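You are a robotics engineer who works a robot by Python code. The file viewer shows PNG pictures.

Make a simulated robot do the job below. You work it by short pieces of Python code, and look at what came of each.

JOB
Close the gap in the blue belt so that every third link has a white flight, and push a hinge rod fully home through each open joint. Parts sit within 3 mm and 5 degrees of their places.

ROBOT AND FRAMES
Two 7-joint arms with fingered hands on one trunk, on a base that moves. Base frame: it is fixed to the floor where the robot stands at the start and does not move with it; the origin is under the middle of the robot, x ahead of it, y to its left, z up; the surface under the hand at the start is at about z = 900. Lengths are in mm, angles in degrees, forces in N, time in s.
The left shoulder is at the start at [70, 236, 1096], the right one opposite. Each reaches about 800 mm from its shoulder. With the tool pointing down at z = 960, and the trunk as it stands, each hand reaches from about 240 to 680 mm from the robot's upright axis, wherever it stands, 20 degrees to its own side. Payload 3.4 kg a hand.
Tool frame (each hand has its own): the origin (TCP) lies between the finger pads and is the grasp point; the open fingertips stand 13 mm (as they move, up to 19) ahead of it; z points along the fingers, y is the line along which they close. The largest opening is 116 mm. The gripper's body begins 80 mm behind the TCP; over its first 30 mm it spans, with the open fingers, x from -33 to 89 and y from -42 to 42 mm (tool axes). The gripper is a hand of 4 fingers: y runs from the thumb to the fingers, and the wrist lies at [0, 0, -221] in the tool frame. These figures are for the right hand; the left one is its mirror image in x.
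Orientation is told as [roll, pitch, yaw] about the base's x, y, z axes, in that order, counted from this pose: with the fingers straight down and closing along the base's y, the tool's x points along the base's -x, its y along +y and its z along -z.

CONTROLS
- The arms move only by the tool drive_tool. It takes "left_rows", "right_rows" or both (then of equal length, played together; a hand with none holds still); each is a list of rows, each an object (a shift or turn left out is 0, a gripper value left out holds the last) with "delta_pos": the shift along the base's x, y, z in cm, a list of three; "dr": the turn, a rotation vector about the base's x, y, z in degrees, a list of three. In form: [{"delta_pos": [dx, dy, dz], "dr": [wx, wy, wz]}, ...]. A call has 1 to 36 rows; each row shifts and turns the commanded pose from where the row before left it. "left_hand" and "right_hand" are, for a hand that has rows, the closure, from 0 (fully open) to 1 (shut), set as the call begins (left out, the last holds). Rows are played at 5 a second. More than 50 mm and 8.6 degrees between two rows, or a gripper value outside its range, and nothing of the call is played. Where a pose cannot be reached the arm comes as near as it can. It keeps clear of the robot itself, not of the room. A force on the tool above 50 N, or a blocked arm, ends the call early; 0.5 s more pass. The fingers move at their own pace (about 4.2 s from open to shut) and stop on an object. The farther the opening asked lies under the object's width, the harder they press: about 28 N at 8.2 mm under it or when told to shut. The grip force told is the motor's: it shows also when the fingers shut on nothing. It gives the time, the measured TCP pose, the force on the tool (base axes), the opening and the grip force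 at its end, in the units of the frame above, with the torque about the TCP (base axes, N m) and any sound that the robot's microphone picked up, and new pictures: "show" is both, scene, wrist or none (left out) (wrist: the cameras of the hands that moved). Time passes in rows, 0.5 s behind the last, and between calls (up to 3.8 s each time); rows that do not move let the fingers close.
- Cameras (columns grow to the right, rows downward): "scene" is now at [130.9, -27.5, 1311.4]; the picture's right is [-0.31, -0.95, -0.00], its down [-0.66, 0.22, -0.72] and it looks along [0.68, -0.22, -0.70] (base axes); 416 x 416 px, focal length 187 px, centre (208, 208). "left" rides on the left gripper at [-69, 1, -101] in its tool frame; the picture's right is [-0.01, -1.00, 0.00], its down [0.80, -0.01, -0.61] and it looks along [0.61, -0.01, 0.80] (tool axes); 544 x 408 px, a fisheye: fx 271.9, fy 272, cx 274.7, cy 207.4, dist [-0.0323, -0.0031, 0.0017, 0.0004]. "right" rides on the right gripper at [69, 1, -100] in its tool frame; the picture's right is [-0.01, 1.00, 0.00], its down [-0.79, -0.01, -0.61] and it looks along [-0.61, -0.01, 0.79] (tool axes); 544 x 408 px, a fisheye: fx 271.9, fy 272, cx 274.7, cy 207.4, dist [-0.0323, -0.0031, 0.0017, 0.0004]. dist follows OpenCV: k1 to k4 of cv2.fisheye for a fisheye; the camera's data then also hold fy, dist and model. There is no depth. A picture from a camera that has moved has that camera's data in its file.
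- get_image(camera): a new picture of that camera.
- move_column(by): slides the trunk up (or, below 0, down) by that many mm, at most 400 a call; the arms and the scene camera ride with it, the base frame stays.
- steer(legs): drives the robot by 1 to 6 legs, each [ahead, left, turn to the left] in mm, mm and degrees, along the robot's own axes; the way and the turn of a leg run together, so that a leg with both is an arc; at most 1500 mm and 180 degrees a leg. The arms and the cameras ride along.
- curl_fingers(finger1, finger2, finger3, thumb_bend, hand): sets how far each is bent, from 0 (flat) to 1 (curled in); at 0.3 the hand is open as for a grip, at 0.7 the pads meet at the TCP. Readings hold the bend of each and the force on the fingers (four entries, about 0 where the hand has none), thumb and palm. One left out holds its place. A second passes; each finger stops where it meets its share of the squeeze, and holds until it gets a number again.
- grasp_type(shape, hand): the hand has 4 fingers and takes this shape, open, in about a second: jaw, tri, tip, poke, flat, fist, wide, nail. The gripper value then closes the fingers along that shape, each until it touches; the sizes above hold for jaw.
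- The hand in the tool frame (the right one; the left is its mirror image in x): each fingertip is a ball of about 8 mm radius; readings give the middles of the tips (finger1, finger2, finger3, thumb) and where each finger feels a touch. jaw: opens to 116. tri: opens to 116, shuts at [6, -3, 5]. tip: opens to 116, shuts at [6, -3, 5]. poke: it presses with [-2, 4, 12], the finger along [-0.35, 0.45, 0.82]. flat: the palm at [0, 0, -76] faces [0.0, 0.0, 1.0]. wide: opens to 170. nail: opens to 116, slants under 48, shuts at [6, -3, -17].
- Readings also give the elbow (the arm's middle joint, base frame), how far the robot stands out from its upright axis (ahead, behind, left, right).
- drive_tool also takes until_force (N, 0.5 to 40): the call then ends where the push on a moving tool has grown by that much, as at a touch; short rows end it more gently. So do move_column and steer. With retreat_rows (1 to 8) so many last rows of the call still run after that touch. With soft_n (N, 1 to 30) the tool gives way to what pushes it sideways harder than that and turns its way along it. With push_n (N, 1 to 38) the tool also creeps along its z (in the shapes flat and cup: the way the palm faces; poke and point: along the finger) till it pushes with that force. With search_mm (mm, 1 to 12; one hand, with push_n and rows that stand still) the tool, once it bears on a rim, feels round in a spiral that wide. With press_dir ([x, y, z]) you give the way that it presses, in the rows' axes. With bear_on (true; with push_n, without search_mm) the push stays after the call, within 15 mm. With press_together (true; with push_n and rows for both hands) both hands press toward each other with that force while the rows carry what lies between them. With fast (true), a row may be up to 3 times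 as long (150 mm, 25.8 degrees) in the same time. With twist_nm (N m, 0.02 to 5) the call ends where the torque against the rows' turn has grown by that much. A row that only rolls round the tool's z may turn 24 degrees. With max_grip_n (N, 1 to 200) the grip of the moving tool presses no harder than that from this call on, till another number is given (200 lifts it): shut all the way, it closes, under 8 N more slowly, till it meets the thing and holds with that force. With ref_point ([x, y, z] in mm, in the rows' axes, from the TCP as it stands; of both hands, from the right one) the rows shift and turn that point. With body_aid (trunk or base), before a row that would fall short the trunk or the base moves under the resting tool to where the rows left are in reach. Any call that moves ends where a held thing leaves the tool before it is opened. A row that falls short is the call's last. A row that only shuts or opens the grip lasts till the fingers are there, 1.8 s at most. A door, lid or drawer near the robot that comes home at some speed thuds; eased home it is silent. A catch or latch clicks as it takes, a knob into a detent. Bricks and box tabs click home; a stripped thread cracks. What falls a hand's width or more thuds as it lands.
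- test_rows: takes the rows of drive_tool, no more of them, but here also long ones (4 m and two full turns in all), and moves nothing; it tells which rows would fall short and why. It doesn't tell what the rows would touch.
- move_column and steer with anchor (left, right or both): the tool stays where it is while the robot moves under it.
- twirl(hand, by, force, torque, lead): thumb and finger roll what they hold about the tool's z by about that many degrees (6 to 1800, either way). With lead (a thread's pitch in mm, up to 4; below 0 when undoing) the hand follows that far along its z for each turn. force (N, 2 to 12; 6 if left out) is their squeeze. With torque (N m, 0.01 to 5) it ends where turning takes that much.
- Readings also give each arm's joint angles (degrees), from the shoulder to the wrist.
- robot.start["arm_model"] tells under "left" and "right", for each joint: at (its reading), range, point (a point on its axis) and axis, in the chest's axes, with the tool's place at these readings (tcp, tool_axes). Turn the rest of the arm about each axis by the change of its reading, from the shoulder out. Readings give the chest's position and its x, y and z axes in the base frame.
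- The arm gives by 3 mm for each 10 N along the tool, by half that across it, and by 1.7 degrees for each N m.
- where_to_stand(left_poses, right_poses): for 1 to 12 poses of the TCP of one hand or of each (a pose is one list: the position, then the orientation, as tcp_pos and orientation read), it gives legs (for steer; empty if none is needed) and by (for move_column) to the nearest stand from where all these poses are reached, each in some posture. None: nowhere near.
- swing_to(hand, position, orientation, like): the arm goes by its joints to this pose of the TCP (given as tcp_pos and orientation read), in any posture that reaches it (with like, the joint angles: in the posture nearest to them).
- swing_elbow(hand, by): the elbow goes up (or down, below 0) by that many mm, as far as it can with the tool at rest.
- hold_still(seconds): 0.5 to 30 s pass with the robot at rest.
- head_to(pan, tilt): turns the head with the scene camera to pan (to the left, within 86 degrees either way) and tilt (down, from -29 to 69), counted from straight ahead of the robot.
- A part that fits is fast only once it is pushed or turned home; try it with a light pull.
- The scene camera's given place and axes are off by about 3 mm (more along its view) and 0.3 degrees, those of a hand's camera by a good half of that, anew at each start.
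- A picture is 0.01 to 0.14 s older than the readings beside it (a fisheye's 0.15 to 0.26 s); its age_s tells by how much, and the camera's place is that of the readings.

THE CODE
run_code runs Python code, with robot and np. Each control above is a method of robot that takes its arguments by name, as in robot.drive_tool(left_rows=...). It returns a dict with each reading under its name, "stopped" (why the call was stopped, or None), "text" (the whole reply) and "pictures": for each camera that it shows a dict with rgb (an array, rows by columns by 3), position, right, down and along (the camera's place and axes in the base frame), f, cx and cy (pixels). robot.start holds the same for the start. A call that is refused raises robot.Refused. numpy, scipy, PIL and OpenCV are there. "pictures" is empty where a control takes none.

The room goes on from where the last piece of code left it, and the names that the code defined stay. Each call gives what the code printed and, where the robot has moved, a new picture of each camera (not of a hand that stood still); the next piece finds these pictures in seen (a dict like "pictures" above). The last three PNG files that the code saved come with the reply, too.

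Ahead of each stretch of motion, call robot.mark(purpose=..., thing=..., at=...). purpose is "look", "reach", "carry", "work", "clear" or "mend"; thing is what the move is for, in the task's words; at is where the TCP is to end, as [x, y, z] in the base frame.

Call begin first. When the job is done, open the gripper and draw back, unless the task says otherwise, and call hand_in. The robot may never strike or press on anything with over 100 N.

Request:
begin()

```text
The code runs in /workdir/runs/start0.
time_s: 0.0
left_tcp_pos: [495.0, -6.5, 1178.3]
left_orientation: [0.1, 0.0, 0.1]
left_force: [-0.1, -0.9, -0.5]
left_moment: [0.02, 0.03, 0.02]
left_gripper_width: 115.8
left_grip_force: 0.1
left_shape: jaw
left_bend: [0.3, 0.3, 0.3, 0.3]
left_finger forces: [0.1, 0.0, 0.0, 0.0, 0.0, 0.0]
left_fingertips: [[-18.7, 66.0, 6.1], [18.4, 65.8, 4.6], [19.2, -66.5, 4.8], [-18.8, -65.9, 4.8]]
left_joint angles: [128.5, -10.2, -99.7, 28.3, -56.3, 115.1, -47.1]
left_elbow: [280.2, 163.1, 1258.2]
right_tcp_pos: [352.9, -365.6, 1165.1]
right_orientation: [0.0, 0.1, 0.0]
right_force: [0.0, -0.1, -0.2]
right_moment: [-0.02, -0.01, 0.01]
right_gripper_width: 116.0
right_grip_force: 0.1
right_shape: jaw
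right_bend: [0.3, 0.3, 0.3, 0.3]
right_finger forces: [0.0, 0.0, 0.1, 0.1, 0.0, 0.1]
right_fingertips: [[18.7, 66.3, 5.3], [-19.0, 65.8, 5.5], [-18.9, -65.7, 5.0], [18.4, -65.2, 5.2]]
right_joint angles: [8.6, 133.4, 16.0, 97.4, -42.1, 104.5, 106.9]
right_elbow: [68.7, -429.1, 1290.2]
trunk travel left (down, up): [-602.0, 338.0]
robot x, y, heading: [-0.3, 0.2, 0.0]
stands out: [591.0, 263.0, 296.0, 504.0]
chest position: [1.8, -2.5, 1094.7]
chest axes: [[1.0, 0.0, -0.0022], [0.0, 1.0, 0.0015], [0.0022, -0.0015, 1.0]]
head pan, tilt: [-18.2, 44.0]
at 0 s; pictures: scene, right, left
```

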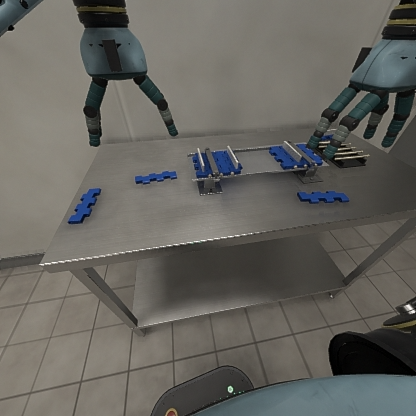

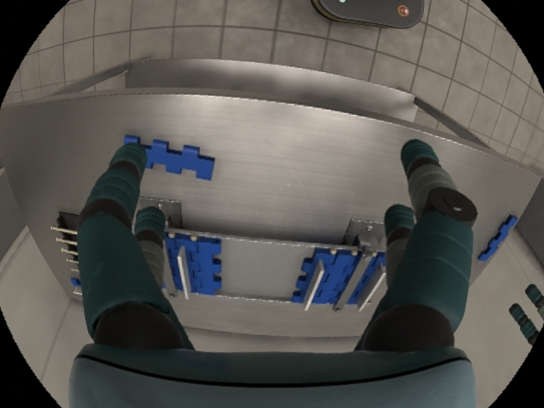

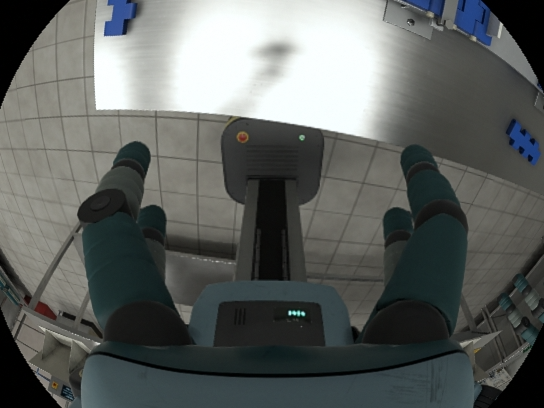

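```python
import numpy as np, cv2
from PIL import Image
S=robot.start
print(S.keys())
for k,p in S['pictures'].items():
    print(k,{a:(b if a!='rgb' else b.shape) for a,b in p.items()})
def save(img,name,box=None,s=3):
    im=np.asarray(img)
    if box is not None:
        x0,y0,x1,y1=box; im=im[y0:y1,x0:x1]
    im=cv2.resize(im,None,fx=s,fy=s,interpolation=cv2.INTER_CUBIC)
    Image.fromarray(im).save(name)
save(S['pictures']['scene']['rgb'],'a.png',(40,100,416,280),4)
save(S['pictures']['right']['rgb'],'b.png',None,2.5)
save(S['pictures']['left']['rgb'],'c.png',None,2.5)
print(S['arm_model'])
```

```text
dict_keys(['stopped', 'text', 'time_s', 'left_tcp_pos', 'left_orientation', 'left_force', 'left_moment', 'left_gripper_width', 'left_grip_force', 'left_shape', 'left_bend', 'left_finger forces', 'left_fingertips', 'left_joint angles', 'left_elbow', 'right_tcp_pos', 'right_orientation', 'right_force', 'right_moment', 'right_gripper_width', 'right_grip_force', 'right_shape', 'right_bend', 'right_finger forces', 'right_fingertips', 'right_joint angles', 'right_elbow', 'trunk travel left (down, up)', 'robot x, y, heading', 'stands out', 'chest position', 'chest axes', 'head pan, tilt', 'pictures', 'arm_model'])
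scene {'position': array([ 130.9,  -27.5, 1311.4]), 'right': array([-3.120e-01, -9.501e-01, -7.000e-04]), 'down': array([-0.6616,  0.2178, -0.7175]), 'along': array([ 0.6818, -0.2234, -0.6966]), 'f': 187.3, 'cx': 208.0, 'cy': 208.0, 'age_s': 0.035, 'rgb': (416, 416, 3)}
right {'position': array([ 284.2, -365.7, 1265.5]), 'right': array([0.0096, 1.    , 0.002 ]), 'down': array([ 0.7945, -0.0089,  0.6072]), 'along': array([ 0.6072, -0.0042, -0.7946]), 'f': 271.9, 'cx': 274.7, 'cy': 207.4, 'fy': 272.0, 'dist': array([-0.0323, -0.0031,  0.0017,  0.0004]), 'model': 'fisheye', 'age_s': 0.184, 'rgb': (408, 544, 3)}
left {'position': array([ 565.3,   -6.3, 1279.6]), 'right': array([ 9.3e-03, -1.0e+00,  4.0e-04]), 'down': array([-0.7938, -0.0071,  0.6081]), 'along': array([-0.6081, -0.006 , -0.7938]), 'f': 271.9, 'cx': 274.7, 'cy': 207.4, 'fy': 272.0, 'dist': array([-0.0323, -0.0031,  0.0017,  0.0004]), 'model': 'fisheye', 'age_s': 0.183, 'rgb': (408, 544, 3)}
{'left': {'at': [128.51, -10.19, -99.7, 28.34, -56.3, 115.09, -47.1], 'range': [[-66.0, 170.0], [-23.0, 147.0], [-147.0, 147.0], [2.0, 144.0], [-164.0, 164.0], [-115.0, 115.0], [-172.0, 172.0]], 'point': [[67.6, 170.8, 0.0], [67.6, 237.7, -0.1], [130.6, 223.3, 50.3], [276.9, 161.8, 161.2], [352.4, 124.1, 217.1], [489.0, -3.0, 305.4], [489.2, -3.1, 250.4]], 'axis': [[0.0, -1.0, 0.0015], [-0.6244, 0.0012, 0.7811], [-0.7688, 0.176, -0.6148], [0.6388, 0.1647, -0.7516], [-0.6619, 0.6156, -0.4277], [0.6808, 0.7325, 0.0009], [-0.0035, 0.0021, 1.0]], 'slides': [False, False, False, False, False, False, False], 'tcp': [489.8, -3.5, 84.0], 'tool_axes': [[-1.0, 0.0001, -0.0035], [0.0001, 1.0, -0.0021], [0.0035, -0.0021, -1.0]]}, 'right': {'at': [8.59, 133.44, 16.04, 97.42, -42.13, 104.49, 106.93], 'range': [[-66.0, 170.0], [-23.0, 147.0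], [-147.0, 147.0], [2.0, 144.0], [-164.0, 164.0], [-115.0, 115.0], [-172.0, 172.0]], 'point': [[67.6, -167.6, 0.5], [67.6, -234.5, 0.6], [59.0, -293.9, 56.4], [65.4, -427.3, 196.6], [155.7, -419.8, 241.8], [346.7, -361.5, 294.0], [346.9, -361.6, 239.0]], 'axis': [[0.0, -1.0, 0.0015], [-0.9885, -0.0002, -0.1515], [-0.1042, -0.725, 0.6808], [-0.3789, 0.6618, 0.6469], [0.9253, 0.2825, 0.2529], [-0.2913, 0.9566, -0.0029], [0.0035, -0.002, -1.0]], 'slides': [False, False, False, False, False, False, False], 'tcp': [347.5, -361.9, 72.6], 'tool_axes': [[-1.0, -0.0001, -0.0035], [-0.0001, 1.0, -0.002], [0.0035, -0.002, -1.0]]}}
at 0 s; pictures: a.png, b.png, c.png
```

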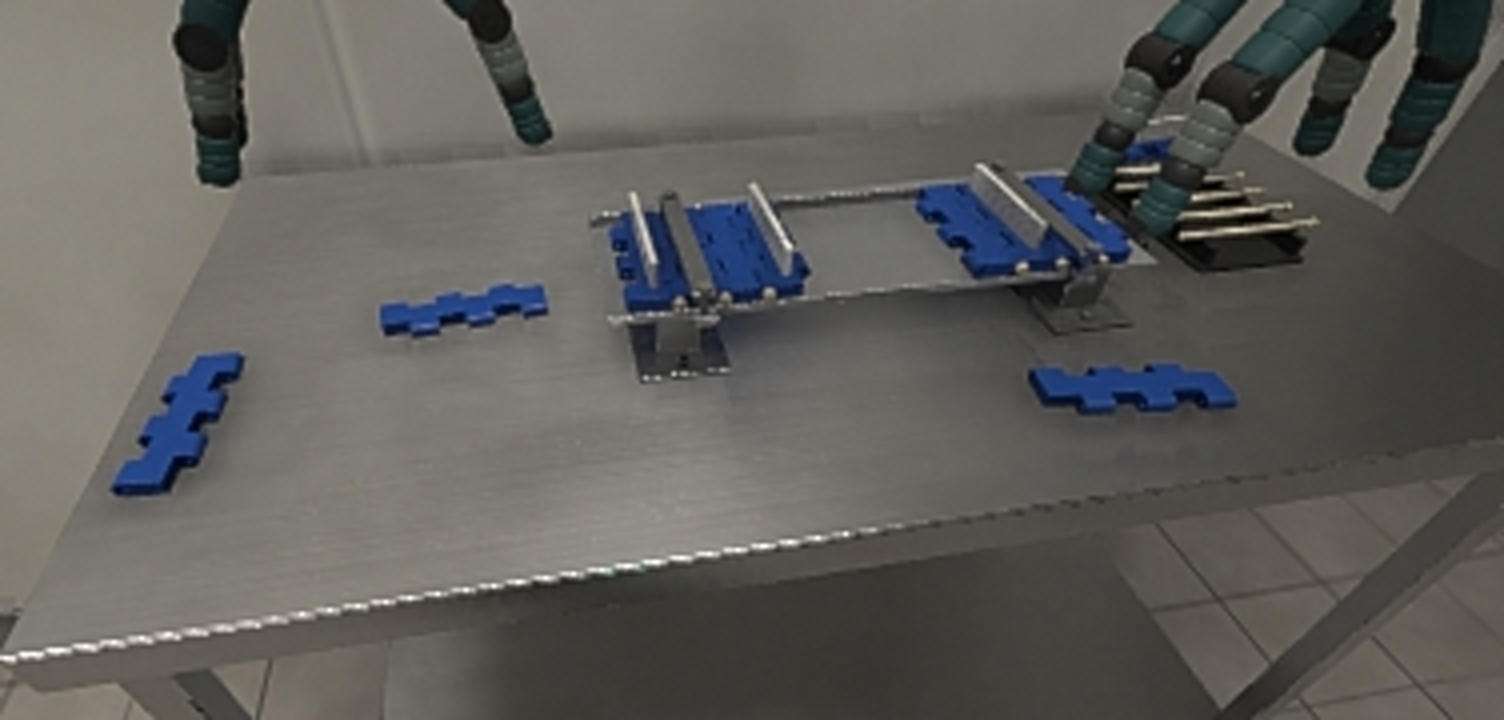

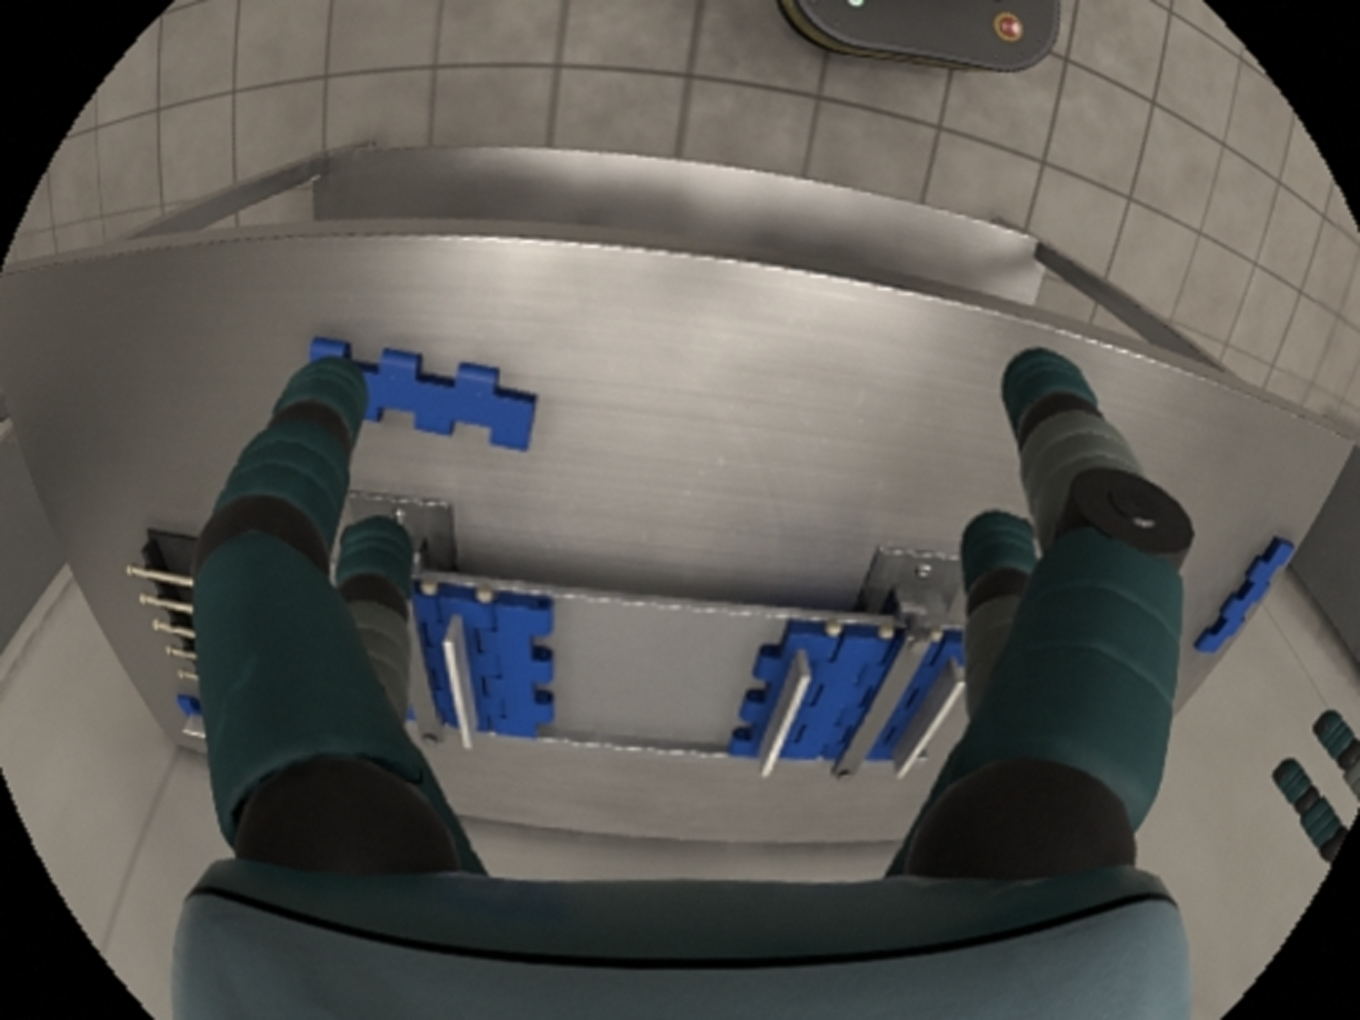

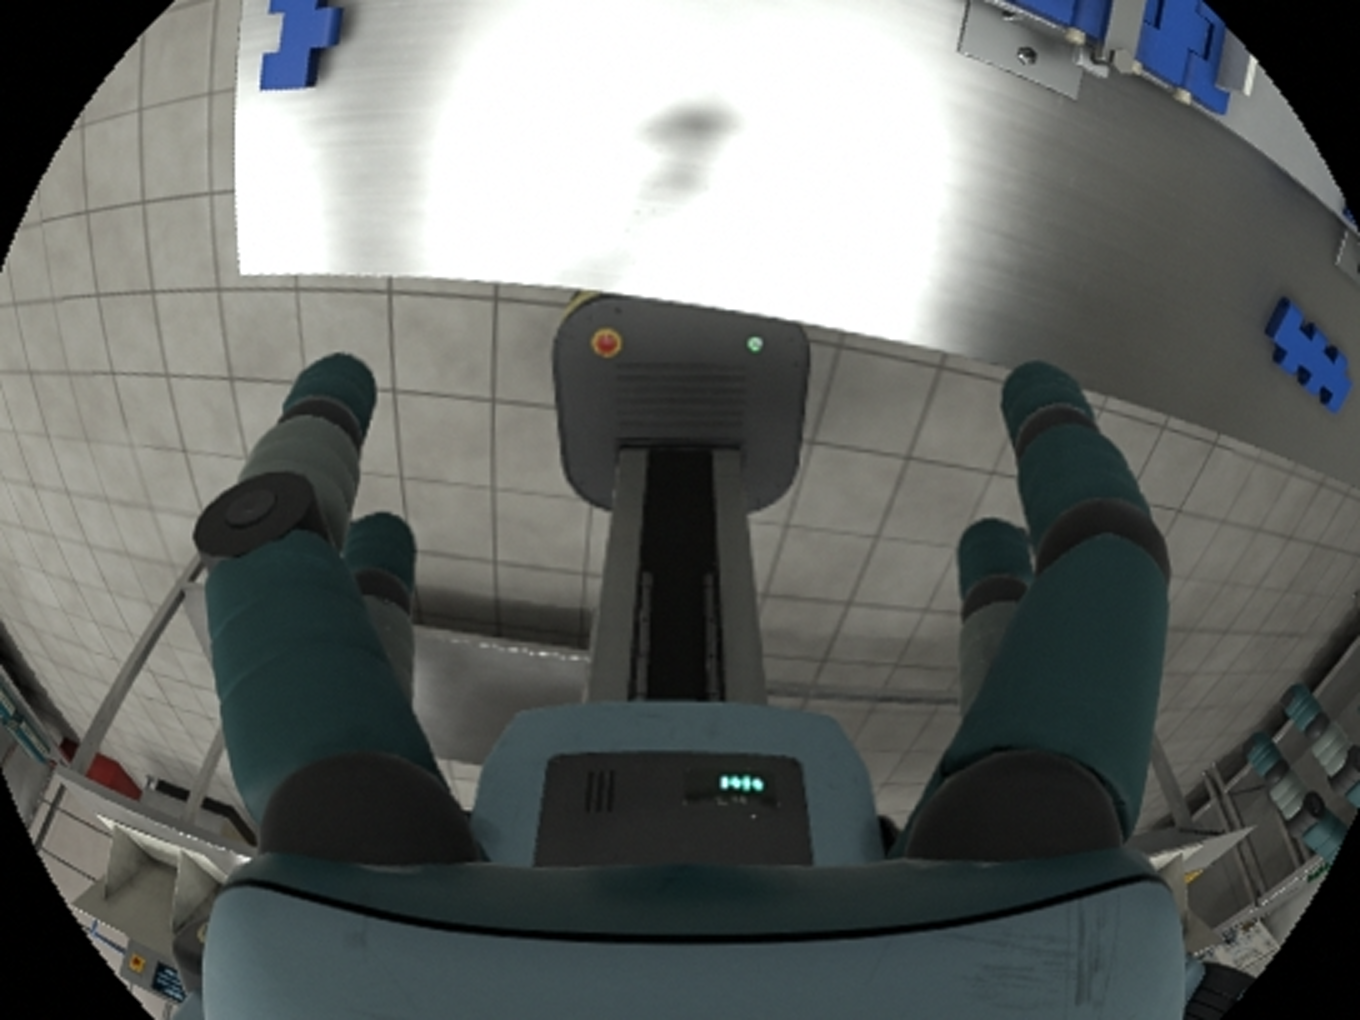

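```python
def proj(p,P):
    P=np.asarray(P,float); d=P-p['position']
    x=d@p['right']; y=d@p['down']; z=d@p['along']
    if p.get('model')=='fisheye':
        r=np.hypot(x,y); th=np.arctan2(r,z); k=p['dist']
        td=th*(1+k[0]*th**2+k[1]*th**4+k[2]*th**6+k[3]*th**8)
        s=td/np.maximum(r,1e-9)
        return np.stack([p['f']*x*s+p['cx'],p['fy']*y*s+p['cy']],-1)
    z=np.where(z>1e-6,z,1e-6)
    return np.stack([p['f']*x/z+p['cx'],p['f']*y/z+p['cy']],-1)
def ray(p,uv):
    u,v=uv
    if p.get('model')=='fisheye':
        a=(u-p['cx'])/p['f']; b=(v-p['cy'])/p['fy']; td=np.hypot(a,b); k=p['dist']; th=td
        for _ in range(20):
            th=td/(1+k[0]*th**2+k[1]*th**4+k[2]*th**6+k[3]*th**8)
        d=np.array([np.sin(th)*a/max(td,1e-9),np.sin(th)*b/max(td,1e-9),np.cos(th)])
    else:
        d=np.array([(u-p['cx'])/p['f'],(v-p['cy'])/p['f'],1.]); d/=np.linalg.norm(d)
    return d[0]*p['right']+d[1]*p['down']+d[2]*p['along']
def onz(p,uv,z):
    d=ray(p,uv); t=(z-p['position'][2])/d[2]; return p['position']+t*d
def tri(obs):
    A=np.zeros((3,3)); b=np.zeros(3)
    for p,uv in obs:
        d=ray(p,uv); d=d/np.linalg.norm(d); M=np.eye(3)-np.outer(d,d); A+=M; b+=M@p['position']
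    X=np.linalg.solve(A,b)
    return X,[np.round(proj(p,X)-np.array(uv),1) for p,uv in obs]
def top(p,z,xr,yr,s=2,grid=50,name=None):
    # picture up = +x, picture left = +y
    xs=np.arange(xr[1],xr[0],-1/s); ys=np.arange(yr[1],yr[0],-1/s)
    X,Y=np.meshgrid(xs,ys,indexing='ij')
    uv=proj(p,np.stack([X,Y,np.full_like(X,z)],-1)).astype(np.float32)
    im=cv2.remap(np.ascontiguousarray(p['rgb']),uv[...,0],uv[...,1],cv2.INTER_CUBIC)
    if grid:
        for x in range(int(np.ceil(xr[0]/grid)*grid),int(xr[1]),grid):
            r=int((xr[1]-x)*s); 
            cv2.putText(im,str(x),(2,r),0,0.45,(255,255,0),1)
            for y in range(int(np.ceil(yr[0]/grid)*grid),int(yr[1]),grid):
                c=int((yr[1]-y)*s); cv2.drawMarker(im,(c,r),(255,0,0),0,5,1)
        for y in range(int(np.ceil(yr[0]/grid)*grid),int(yr[1]),grid):
            c=int((yr[1]-y)*s); cv2.putText(im,str(y),(c-12,12),0,0.45,(255,255,0),1)
    if name: Image.fromarray(im).save(name)
    return im
P0=S['pictures']
top(P0['scene'],900,(200,950),(-950,400),1.1,name='a.png')
top(P0['right'],900,(200,950),(-950,400),1.1,name='b.png')
top(P0['left'],900,(200,950),(-950,400),1.1,name='c.png')
```

```text
at 0 s; pictures: a.png, b.png, c.png
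```

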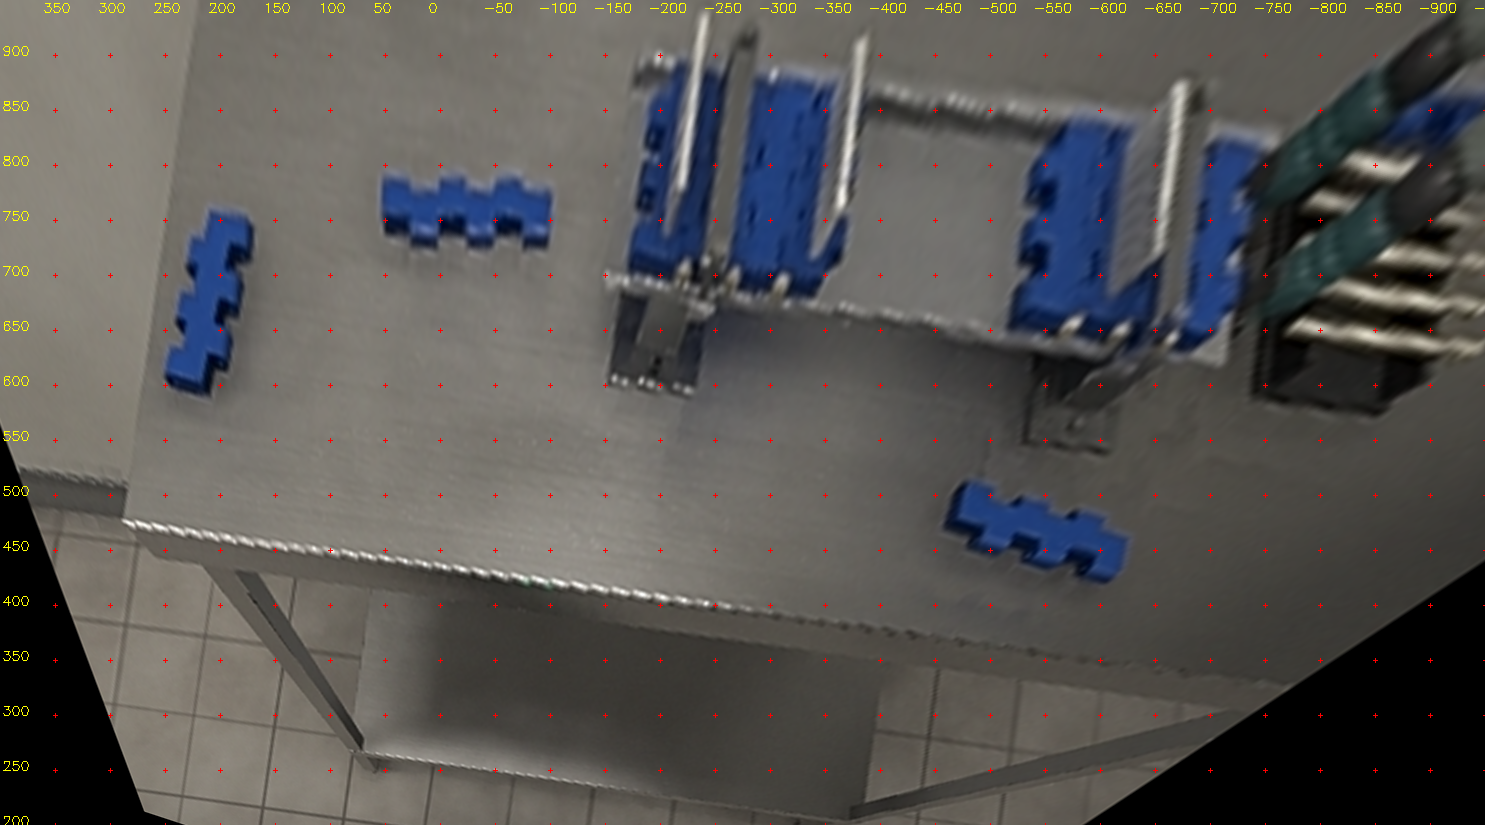

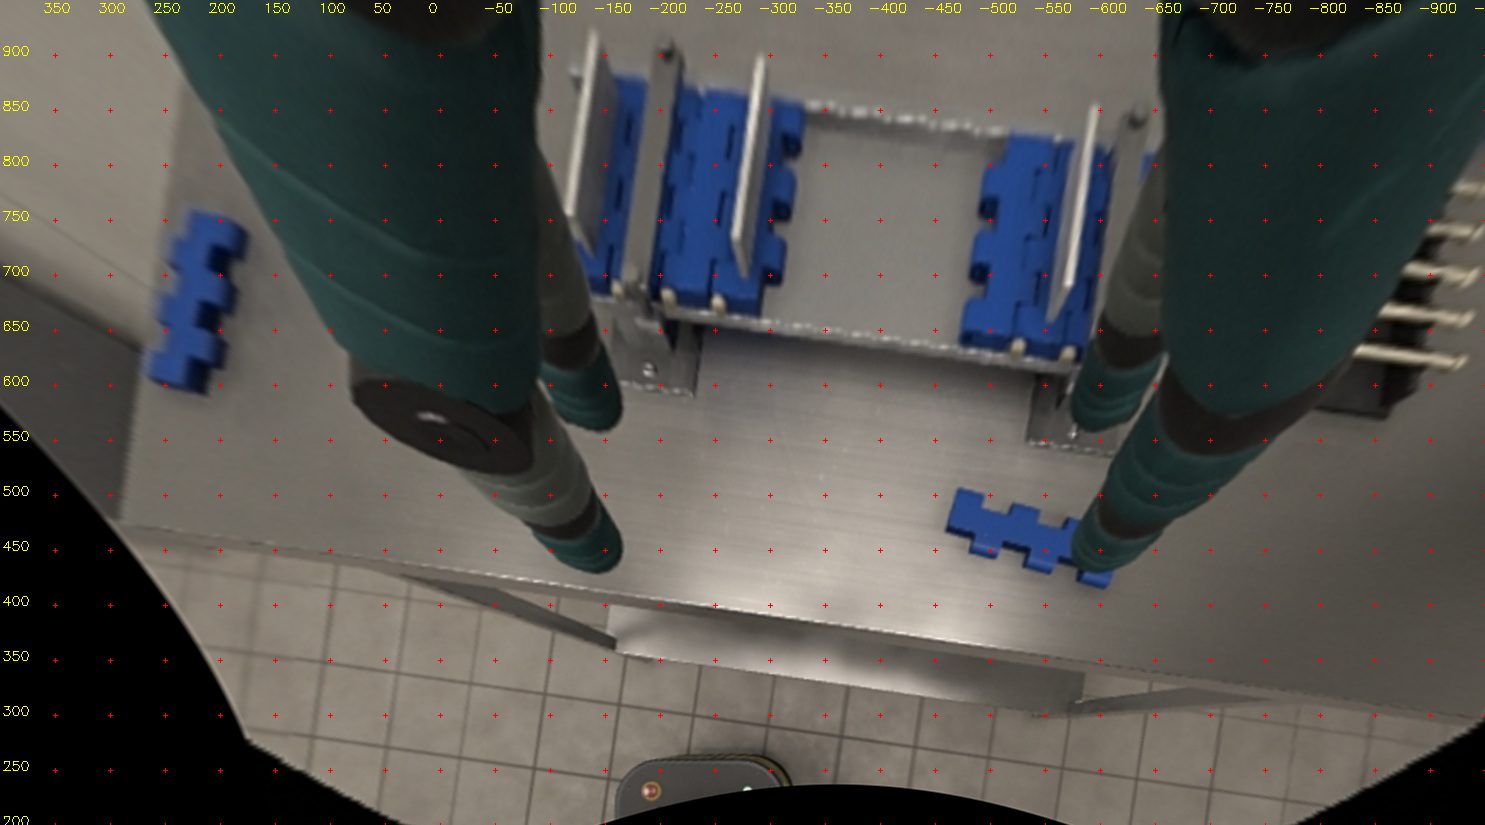

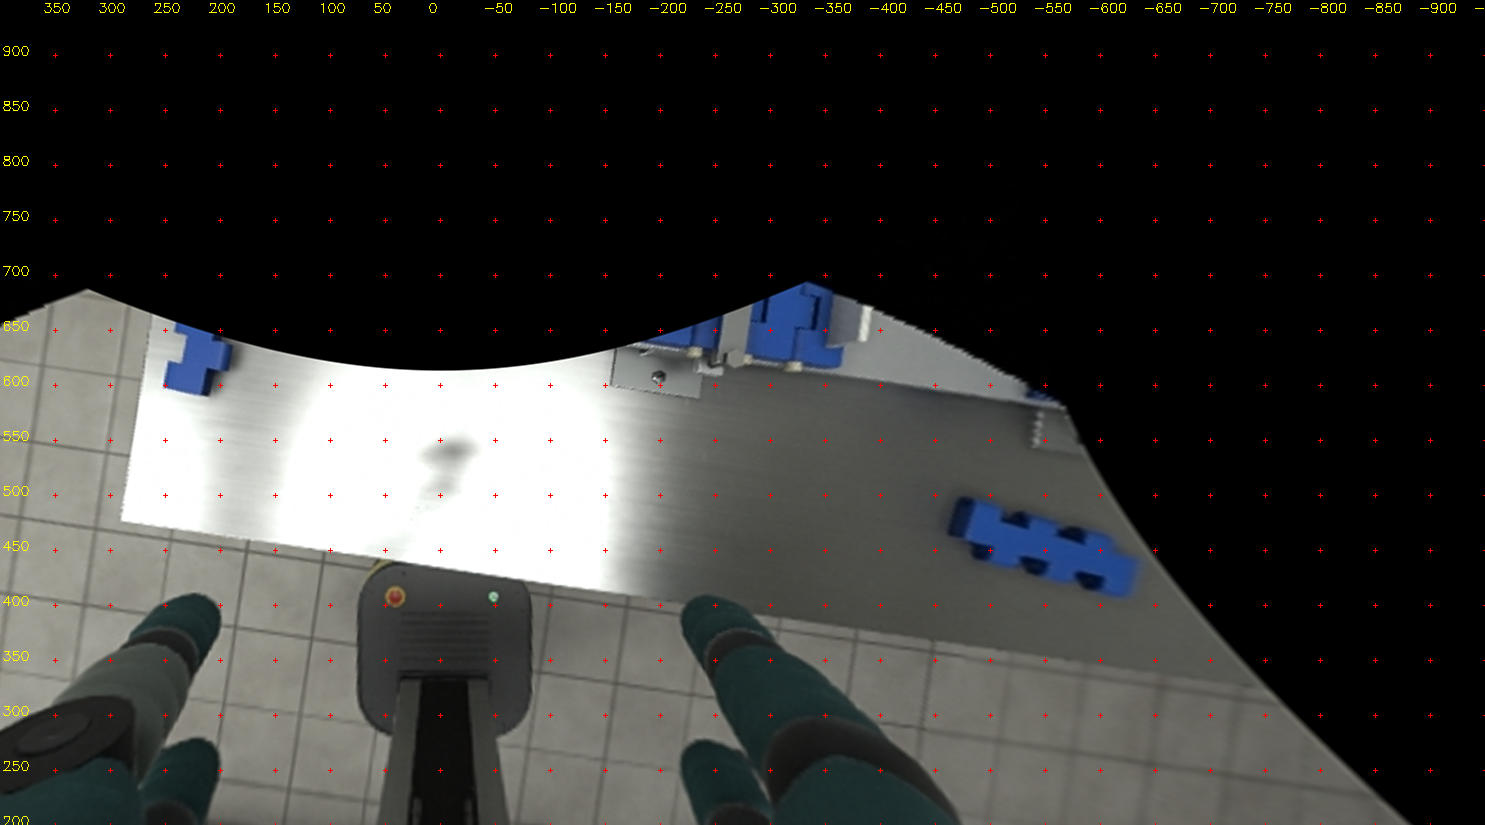

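```python
def grab(cam,n=4):
    ims=[]
    for i in range(n):
        r=robot.get_image(camera=cam); p=dict(r['pictures'][cam]); ims.append(p['rgb'].astype(float))
    p['rgb']=np.clip(np.mean(ims,0),0,255).astype(np.uint8)
    return p
import time
t=time.time()
A_s=grab('scene',6); A_r=grab('right',6); A_l=grab('left',3)
print(time.time()-t)
save(A_s['rgb'],'a.png',(180,120,390,210),7)
save(A_r['rgb'],'b.png',(140,190,400,320),6)
save(A_r['rgb'],'c.png',(40,120,230,310),6)
print(robot.get_image(camera='scene')['text'])
```

```text
5.464268207550049
taken
at 0 s; pictures: a.png, b.png, c.png
```

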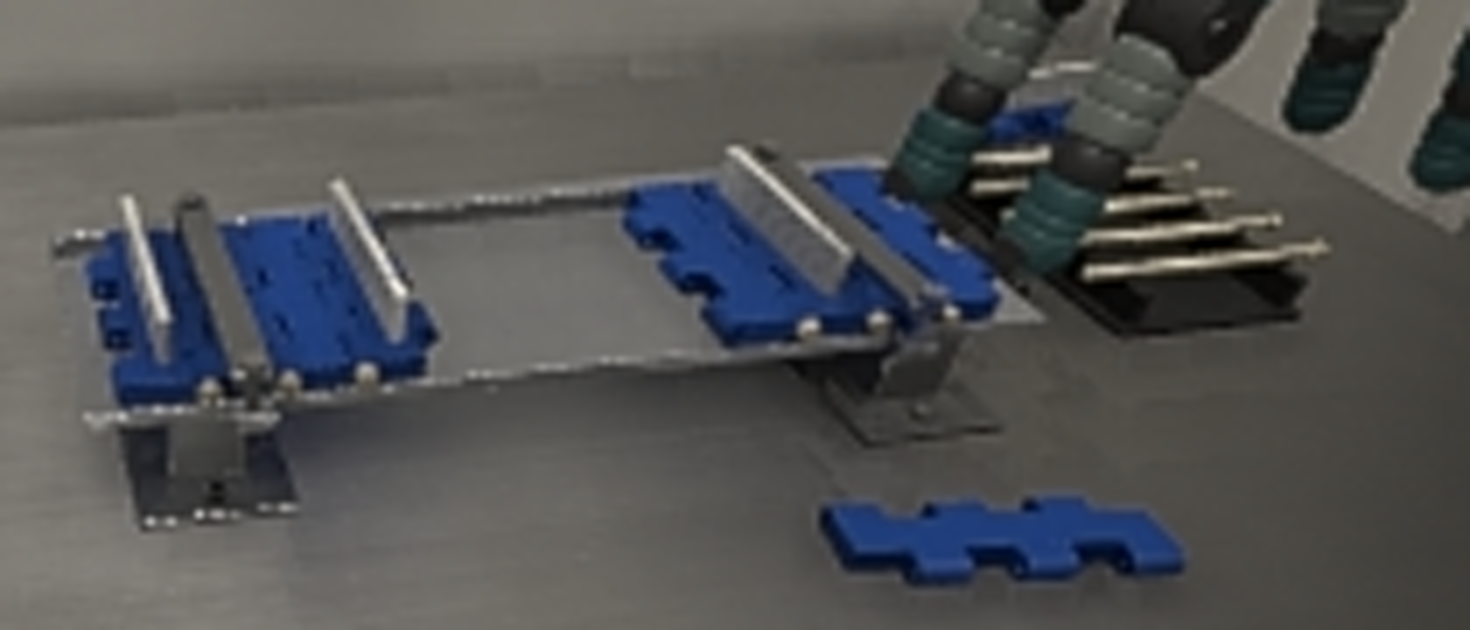

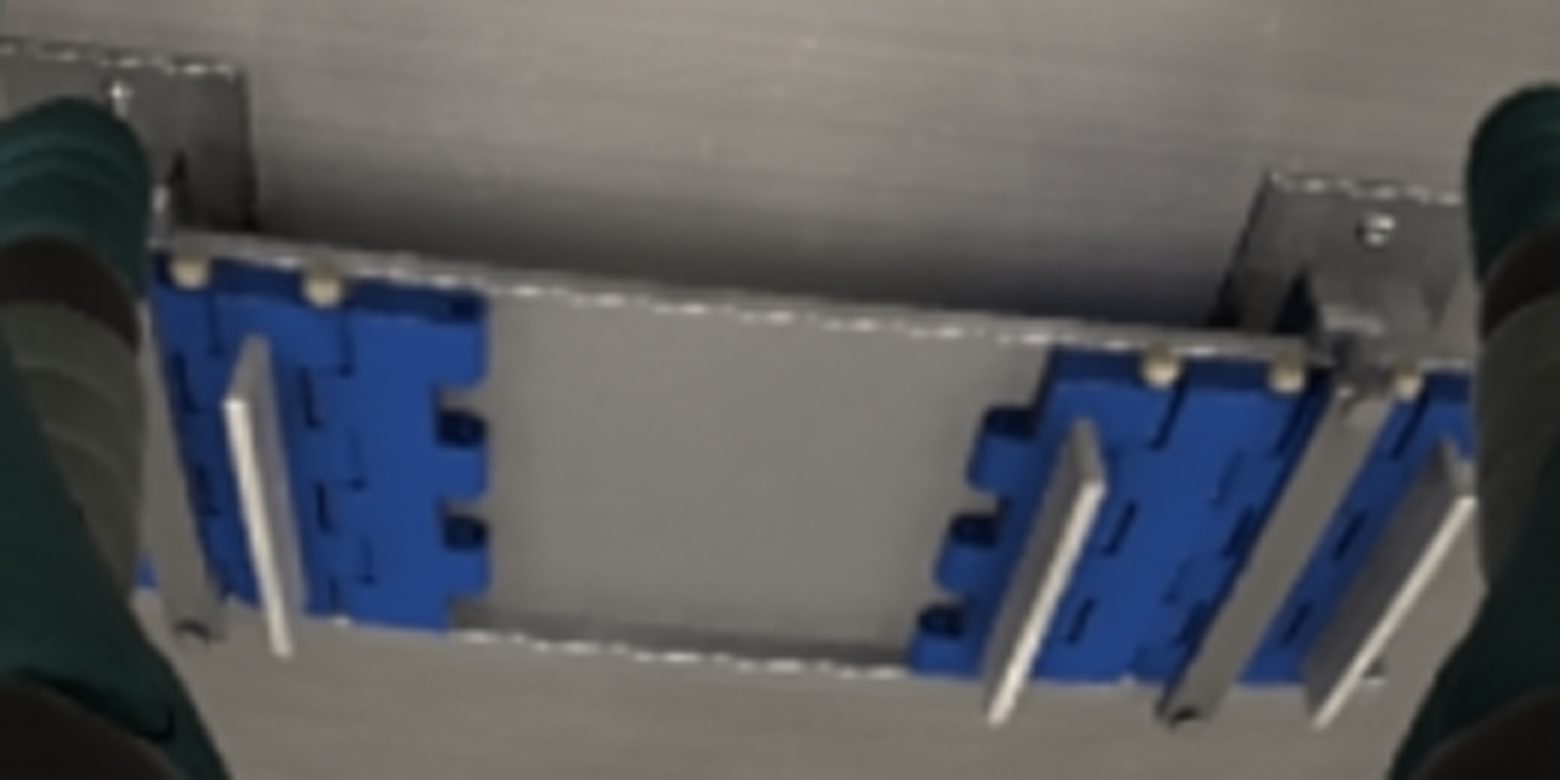

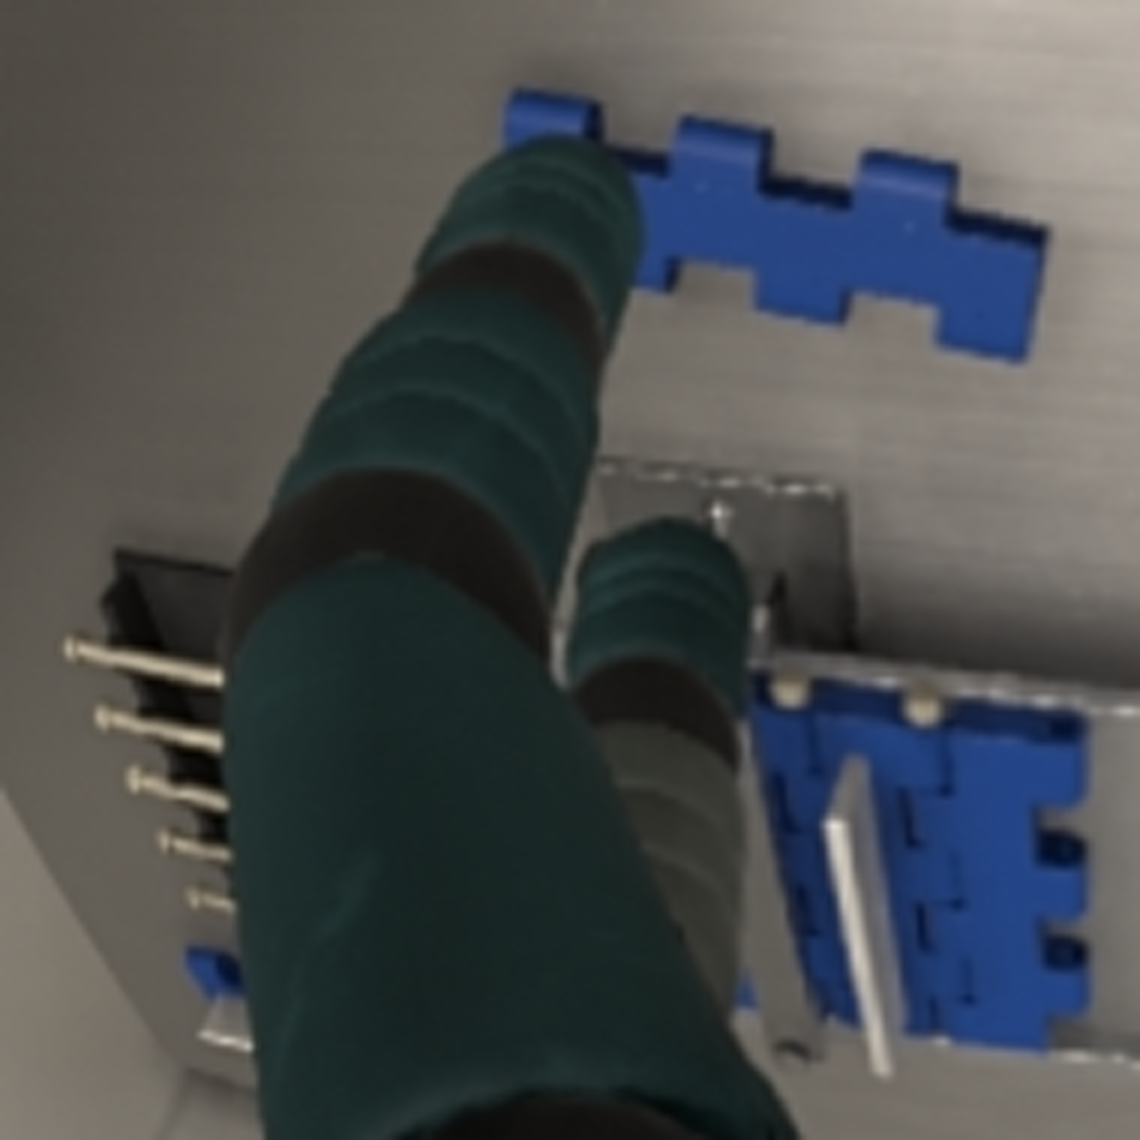

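```python
def px(X,Y,box,s): return (box[0]+(X+.5)/s-.5, box[1]+(Y+.5)/s-.5)
hs=[(210,390),(290,383),(367,375),(808,327),(878,321)]
hr=[(1405,380),(1285,374),(1160,367),(322,287),(190,270)]
H=[]
for a,b in zip(hs,hr):
    X,e=tri([(A_s,px(*a,(180,120),7)),(A_r,px(*b,(140,190),6))]); H.append(X); print(X.round(1),e)
H=np.array(H); print(np.linalg.norm(np.diff(H,axis=0),axis=1)); d=H[0]-H[-1]; print(np.degrees(np.arctan2(-d[0],d[1])))
for n,a,b in [('flightL3 near top',(405,297),(1096,487)),('flightL3 far top',(337,182),(995,722)),('flightR near',(847,255),(235,402)),('flightR far',(735,150),(282,655))]:
    X,e=tri([(A_s,px(*a,(180,120),7)),(A_r,px(*b,(140,190),6))]); print(n,X.round(1),e)
for a,b in zip([(1322,246),(1275,218),(1228,192),(1190,167)],[(72,648),(102,716),(134,780),(165,842)]):
    X,e=tri([(A_s,px(*a,(180,120),7)),(A_r,px(*b,(40,120),6))]); print('rodhead',X.round(1),e)
top(A_r,968,(560,820),(-640,-140),3,grid=20,name='a.png')
save(A_l['rgb'],'b.png',(370,0,544,170),7)
```

```text
[ 622.3 -194.2  957.7] [array([0. , 0.1]), array([0. , 0.2])]
[ 617.6 -232.7  956.9] [array([0., 0.]), array([0., 0.])]
[ 612.8 -270.5  956.6] [array([0., 0.]), array([ 0., -0.])]
[ 584.5 -501.7  953.8] [array([0.2, 0.3]), array([0.2, 0.7])]
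[ 579.6 -540.6  952.9] [array([0.2, 0.3]), array([0.2, 0.6])]
[ 38.79276232  38.06201272 232.923611    39.22391341]
-7.032370236007684
flightL3 near top [ 624.3 -291.7  989.1] [array([-0. , -0.2]), array([-0.1, -0.4])]
flightL3 far top [ 750.4 -309.3  986.6] [array([-0.1, -0.3]), array([-0.1, -0.5])]
flightR near [ 599.4 -524.1  983.1] [array([0.1, 0.1]), array([0.1, 0.2])]
flightR far [ 722.4 -542.6  983.4] [array([-0.1, -0.2]), array([-0.1, -0.5])]
rodhead [ 597.6 -882.7  927.6] [array([0.5, 0.3]), array([0.4, 0.8])]
rodhead [ 638.8 -896.6  922.9] [array([0.4, 0.3]), array([0.4, 0.8])]
rodhead [ 682.8 -911.2  916.9] [array([0.4, 0.4]), array([0.4, 0.9])]
rodhead [ 718.8 -915.6  918.1] [array([0.1, 0.2]), array([0.1, 0.4])]
at 0 s; pictures: a.png, b.png
```

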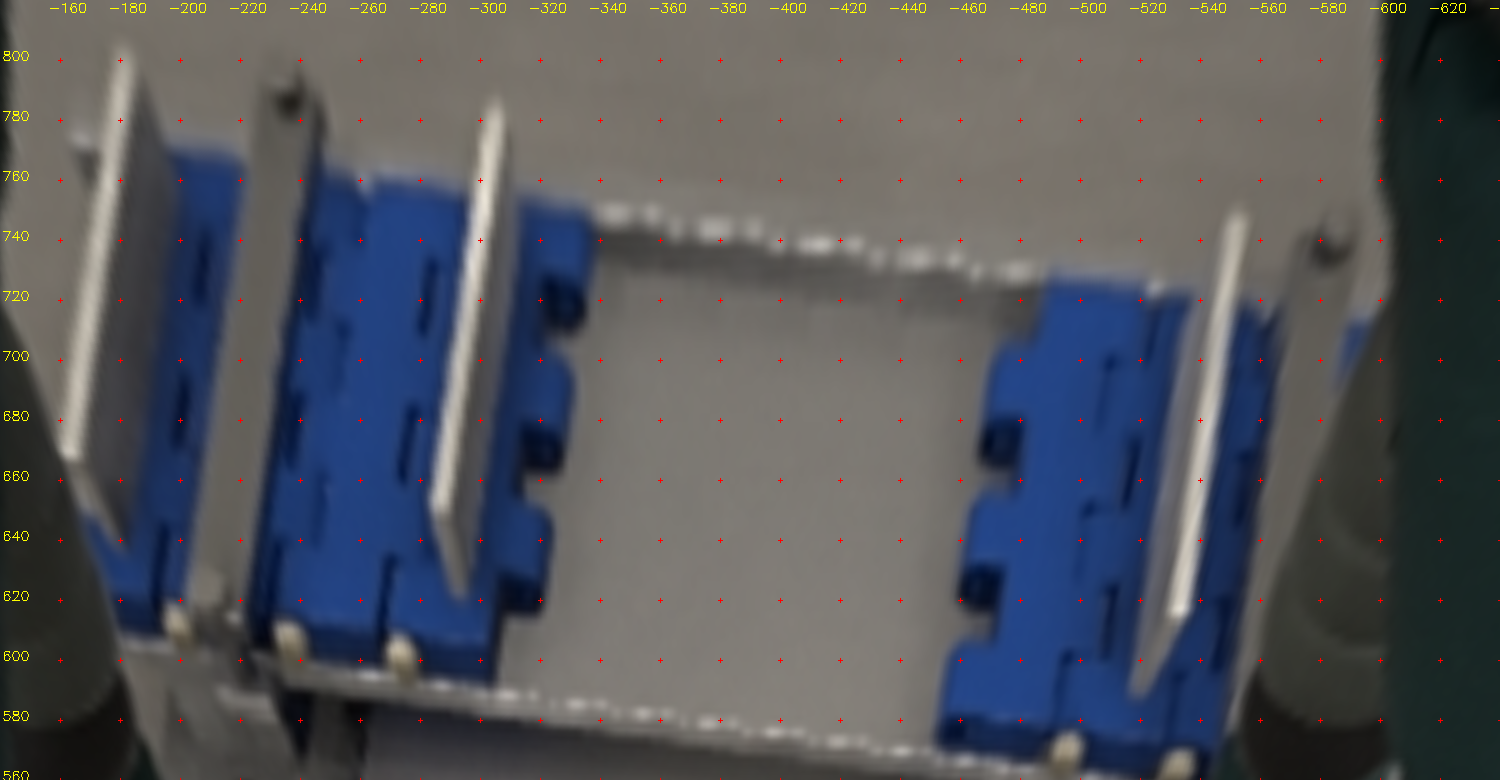

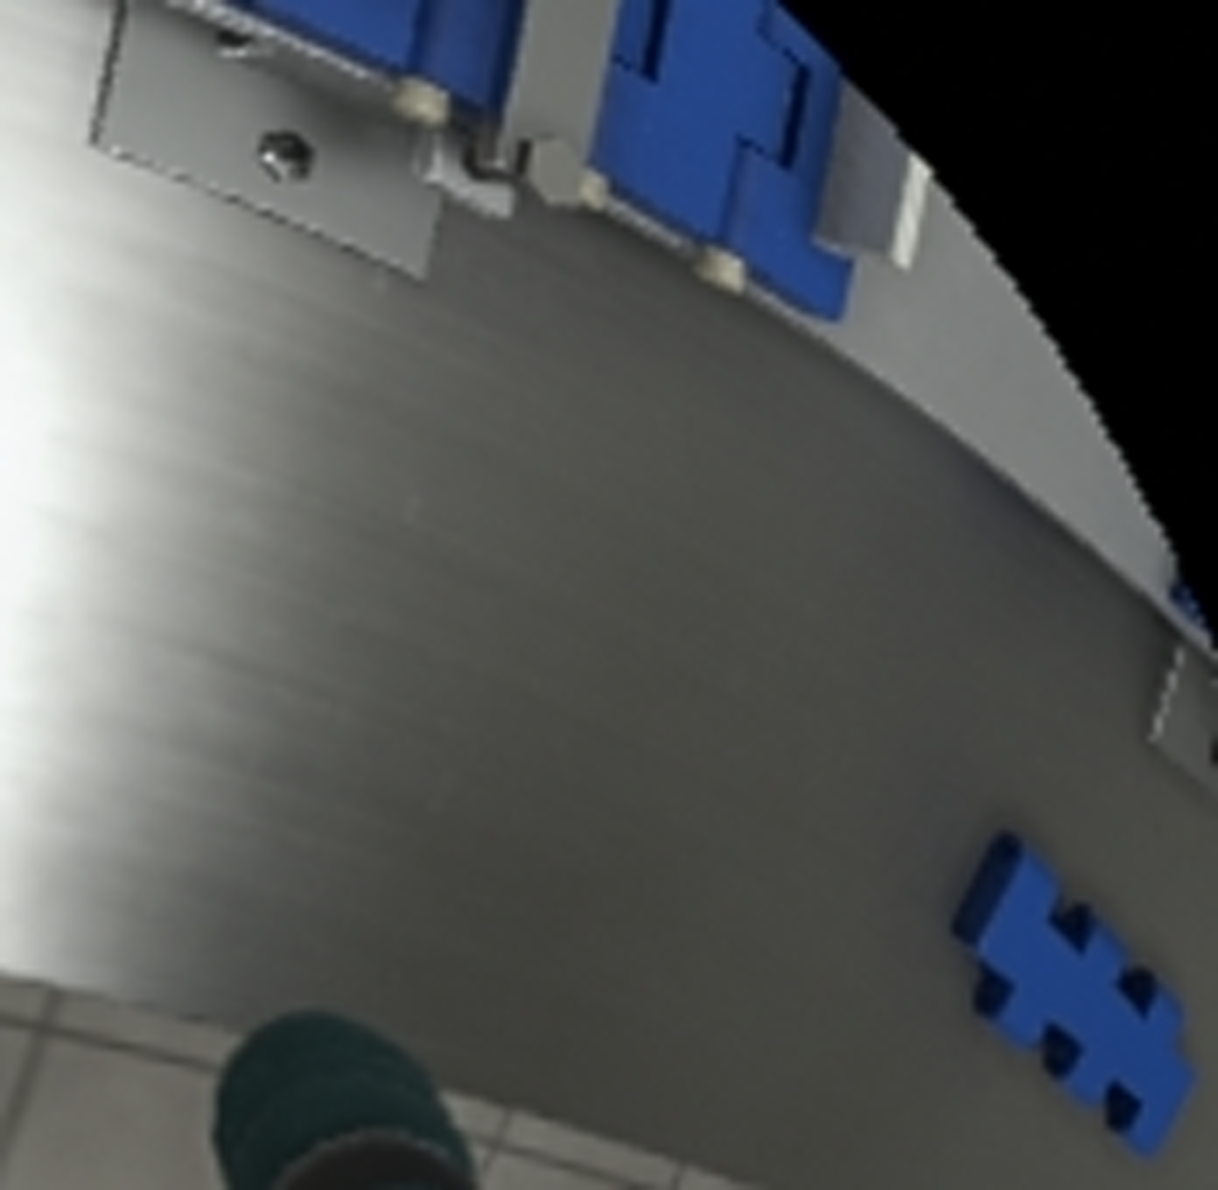

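```python
b=(0,0)
X,e=tri([(A_s,(230,389)),(A_r,px(856,0,b,2.5)),(A_l,px(755,344,b,2.5))]);print('green',X,e)
X,e=tri([(A_s,(171,412)),(A_r,px(1009,27,b,2.5)),(A_l,px(606,343,b,2.5))]);print('red',X,e)
zb=X[2]
for uv in [(222,366),(200,372),(240,372),(165,392)]: print('base edge',onz(A_s,uv,zb).round())
for uv in [(900,62),(1000,70),(1050,45),(820,40)]: print('base edge r',onz(A_r,px(*uv,b,2.5),zb).round())
X,e=tri([(A_s,(137,328)),(A_r,px(1037,238,b,2.5))]);print('shelf L',X,e)
X,e=tri([(A_s,(345,283)),(A_r,px(330,153,b,2.5))]);print('shelf R',X,e)
print('table corner',onz(A_l,px(240,274,b,2.5),900), onz(A_l,px(1300,468,b,2.5),900), onz(A_r,px(10,272,b,2.5),900))
print('flight link', onz(A_s,px(1000,120,(180,120),7),914), onz(A_s,px(1070,103,(180,120),7),914), onz(A_r,px(192,950,(40,120),6),905),onz(A_r,px(203,1035,(40,120),6),939))
print(onz(A_s,px(1035,75,(180,120),7),939),onz(A_s,px(1090,66,(180,120),7),939))
print('table far right', onz(A_s,px(1200,92,(180,120),7),900),onz(A_s,px(1450,232,(180,120),7),900))
save(A_s['rgb'],'a.png',None,3)
```

```text
green [ 136.47869058 -122.37568411  244.57003525] [array([-0.3, -0.3]), array([ 0.1, -0.5]), array([ 0.2, -0.2])]
red [142.88675796 117.25127432 260.18710753] [array([-0.2,  1.7]), array([0.6, 1. ]), array([ 0.9, -0.2])]
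base edge [ 212. -117.  260.]
base edge [223. -21. 260.]
base edge [ 170. -182.  260.]
base edge [209. 129. 260.]
base edge r [232. -59. 260.]
base edge r [216. 103. 260.]
base edge r [152. 189. 260.]
base edge r [ 211. -178.  260.]
shelf L [498.36105059 241.9485006  186.56648722] [array([-0.1, -0.3]), array([-0.1, -0.3])]
shelf R [ 330.74710122 -924.56949062  251.76255373] [array([0.8, 0.4]), array([0.6, 0.7])]
table corner [477.26495077 290.44032822 900.        ] [ 342.0106442  -598.93651052  900.        ] [ 298.43866376 -928.80647498  900.        ]
flight link [ 827.36064018 -858.71337496  914.        ] [ 835.18009252 -928.60458822  914.        ] [ 817.78051588 -976.54999563  905.        ] [ 842.25574044 -965.95405541  939.        ]
[ 837.17205364 -885.04306439  939.        ] [ 837.8693155  -934.72705411  939.        ]
table far right [  845.05458049 -1070.58948328   900.        ] [  621.87615485 -1039.50225241   900.        ]
at 0 s; pictures: a.png
```

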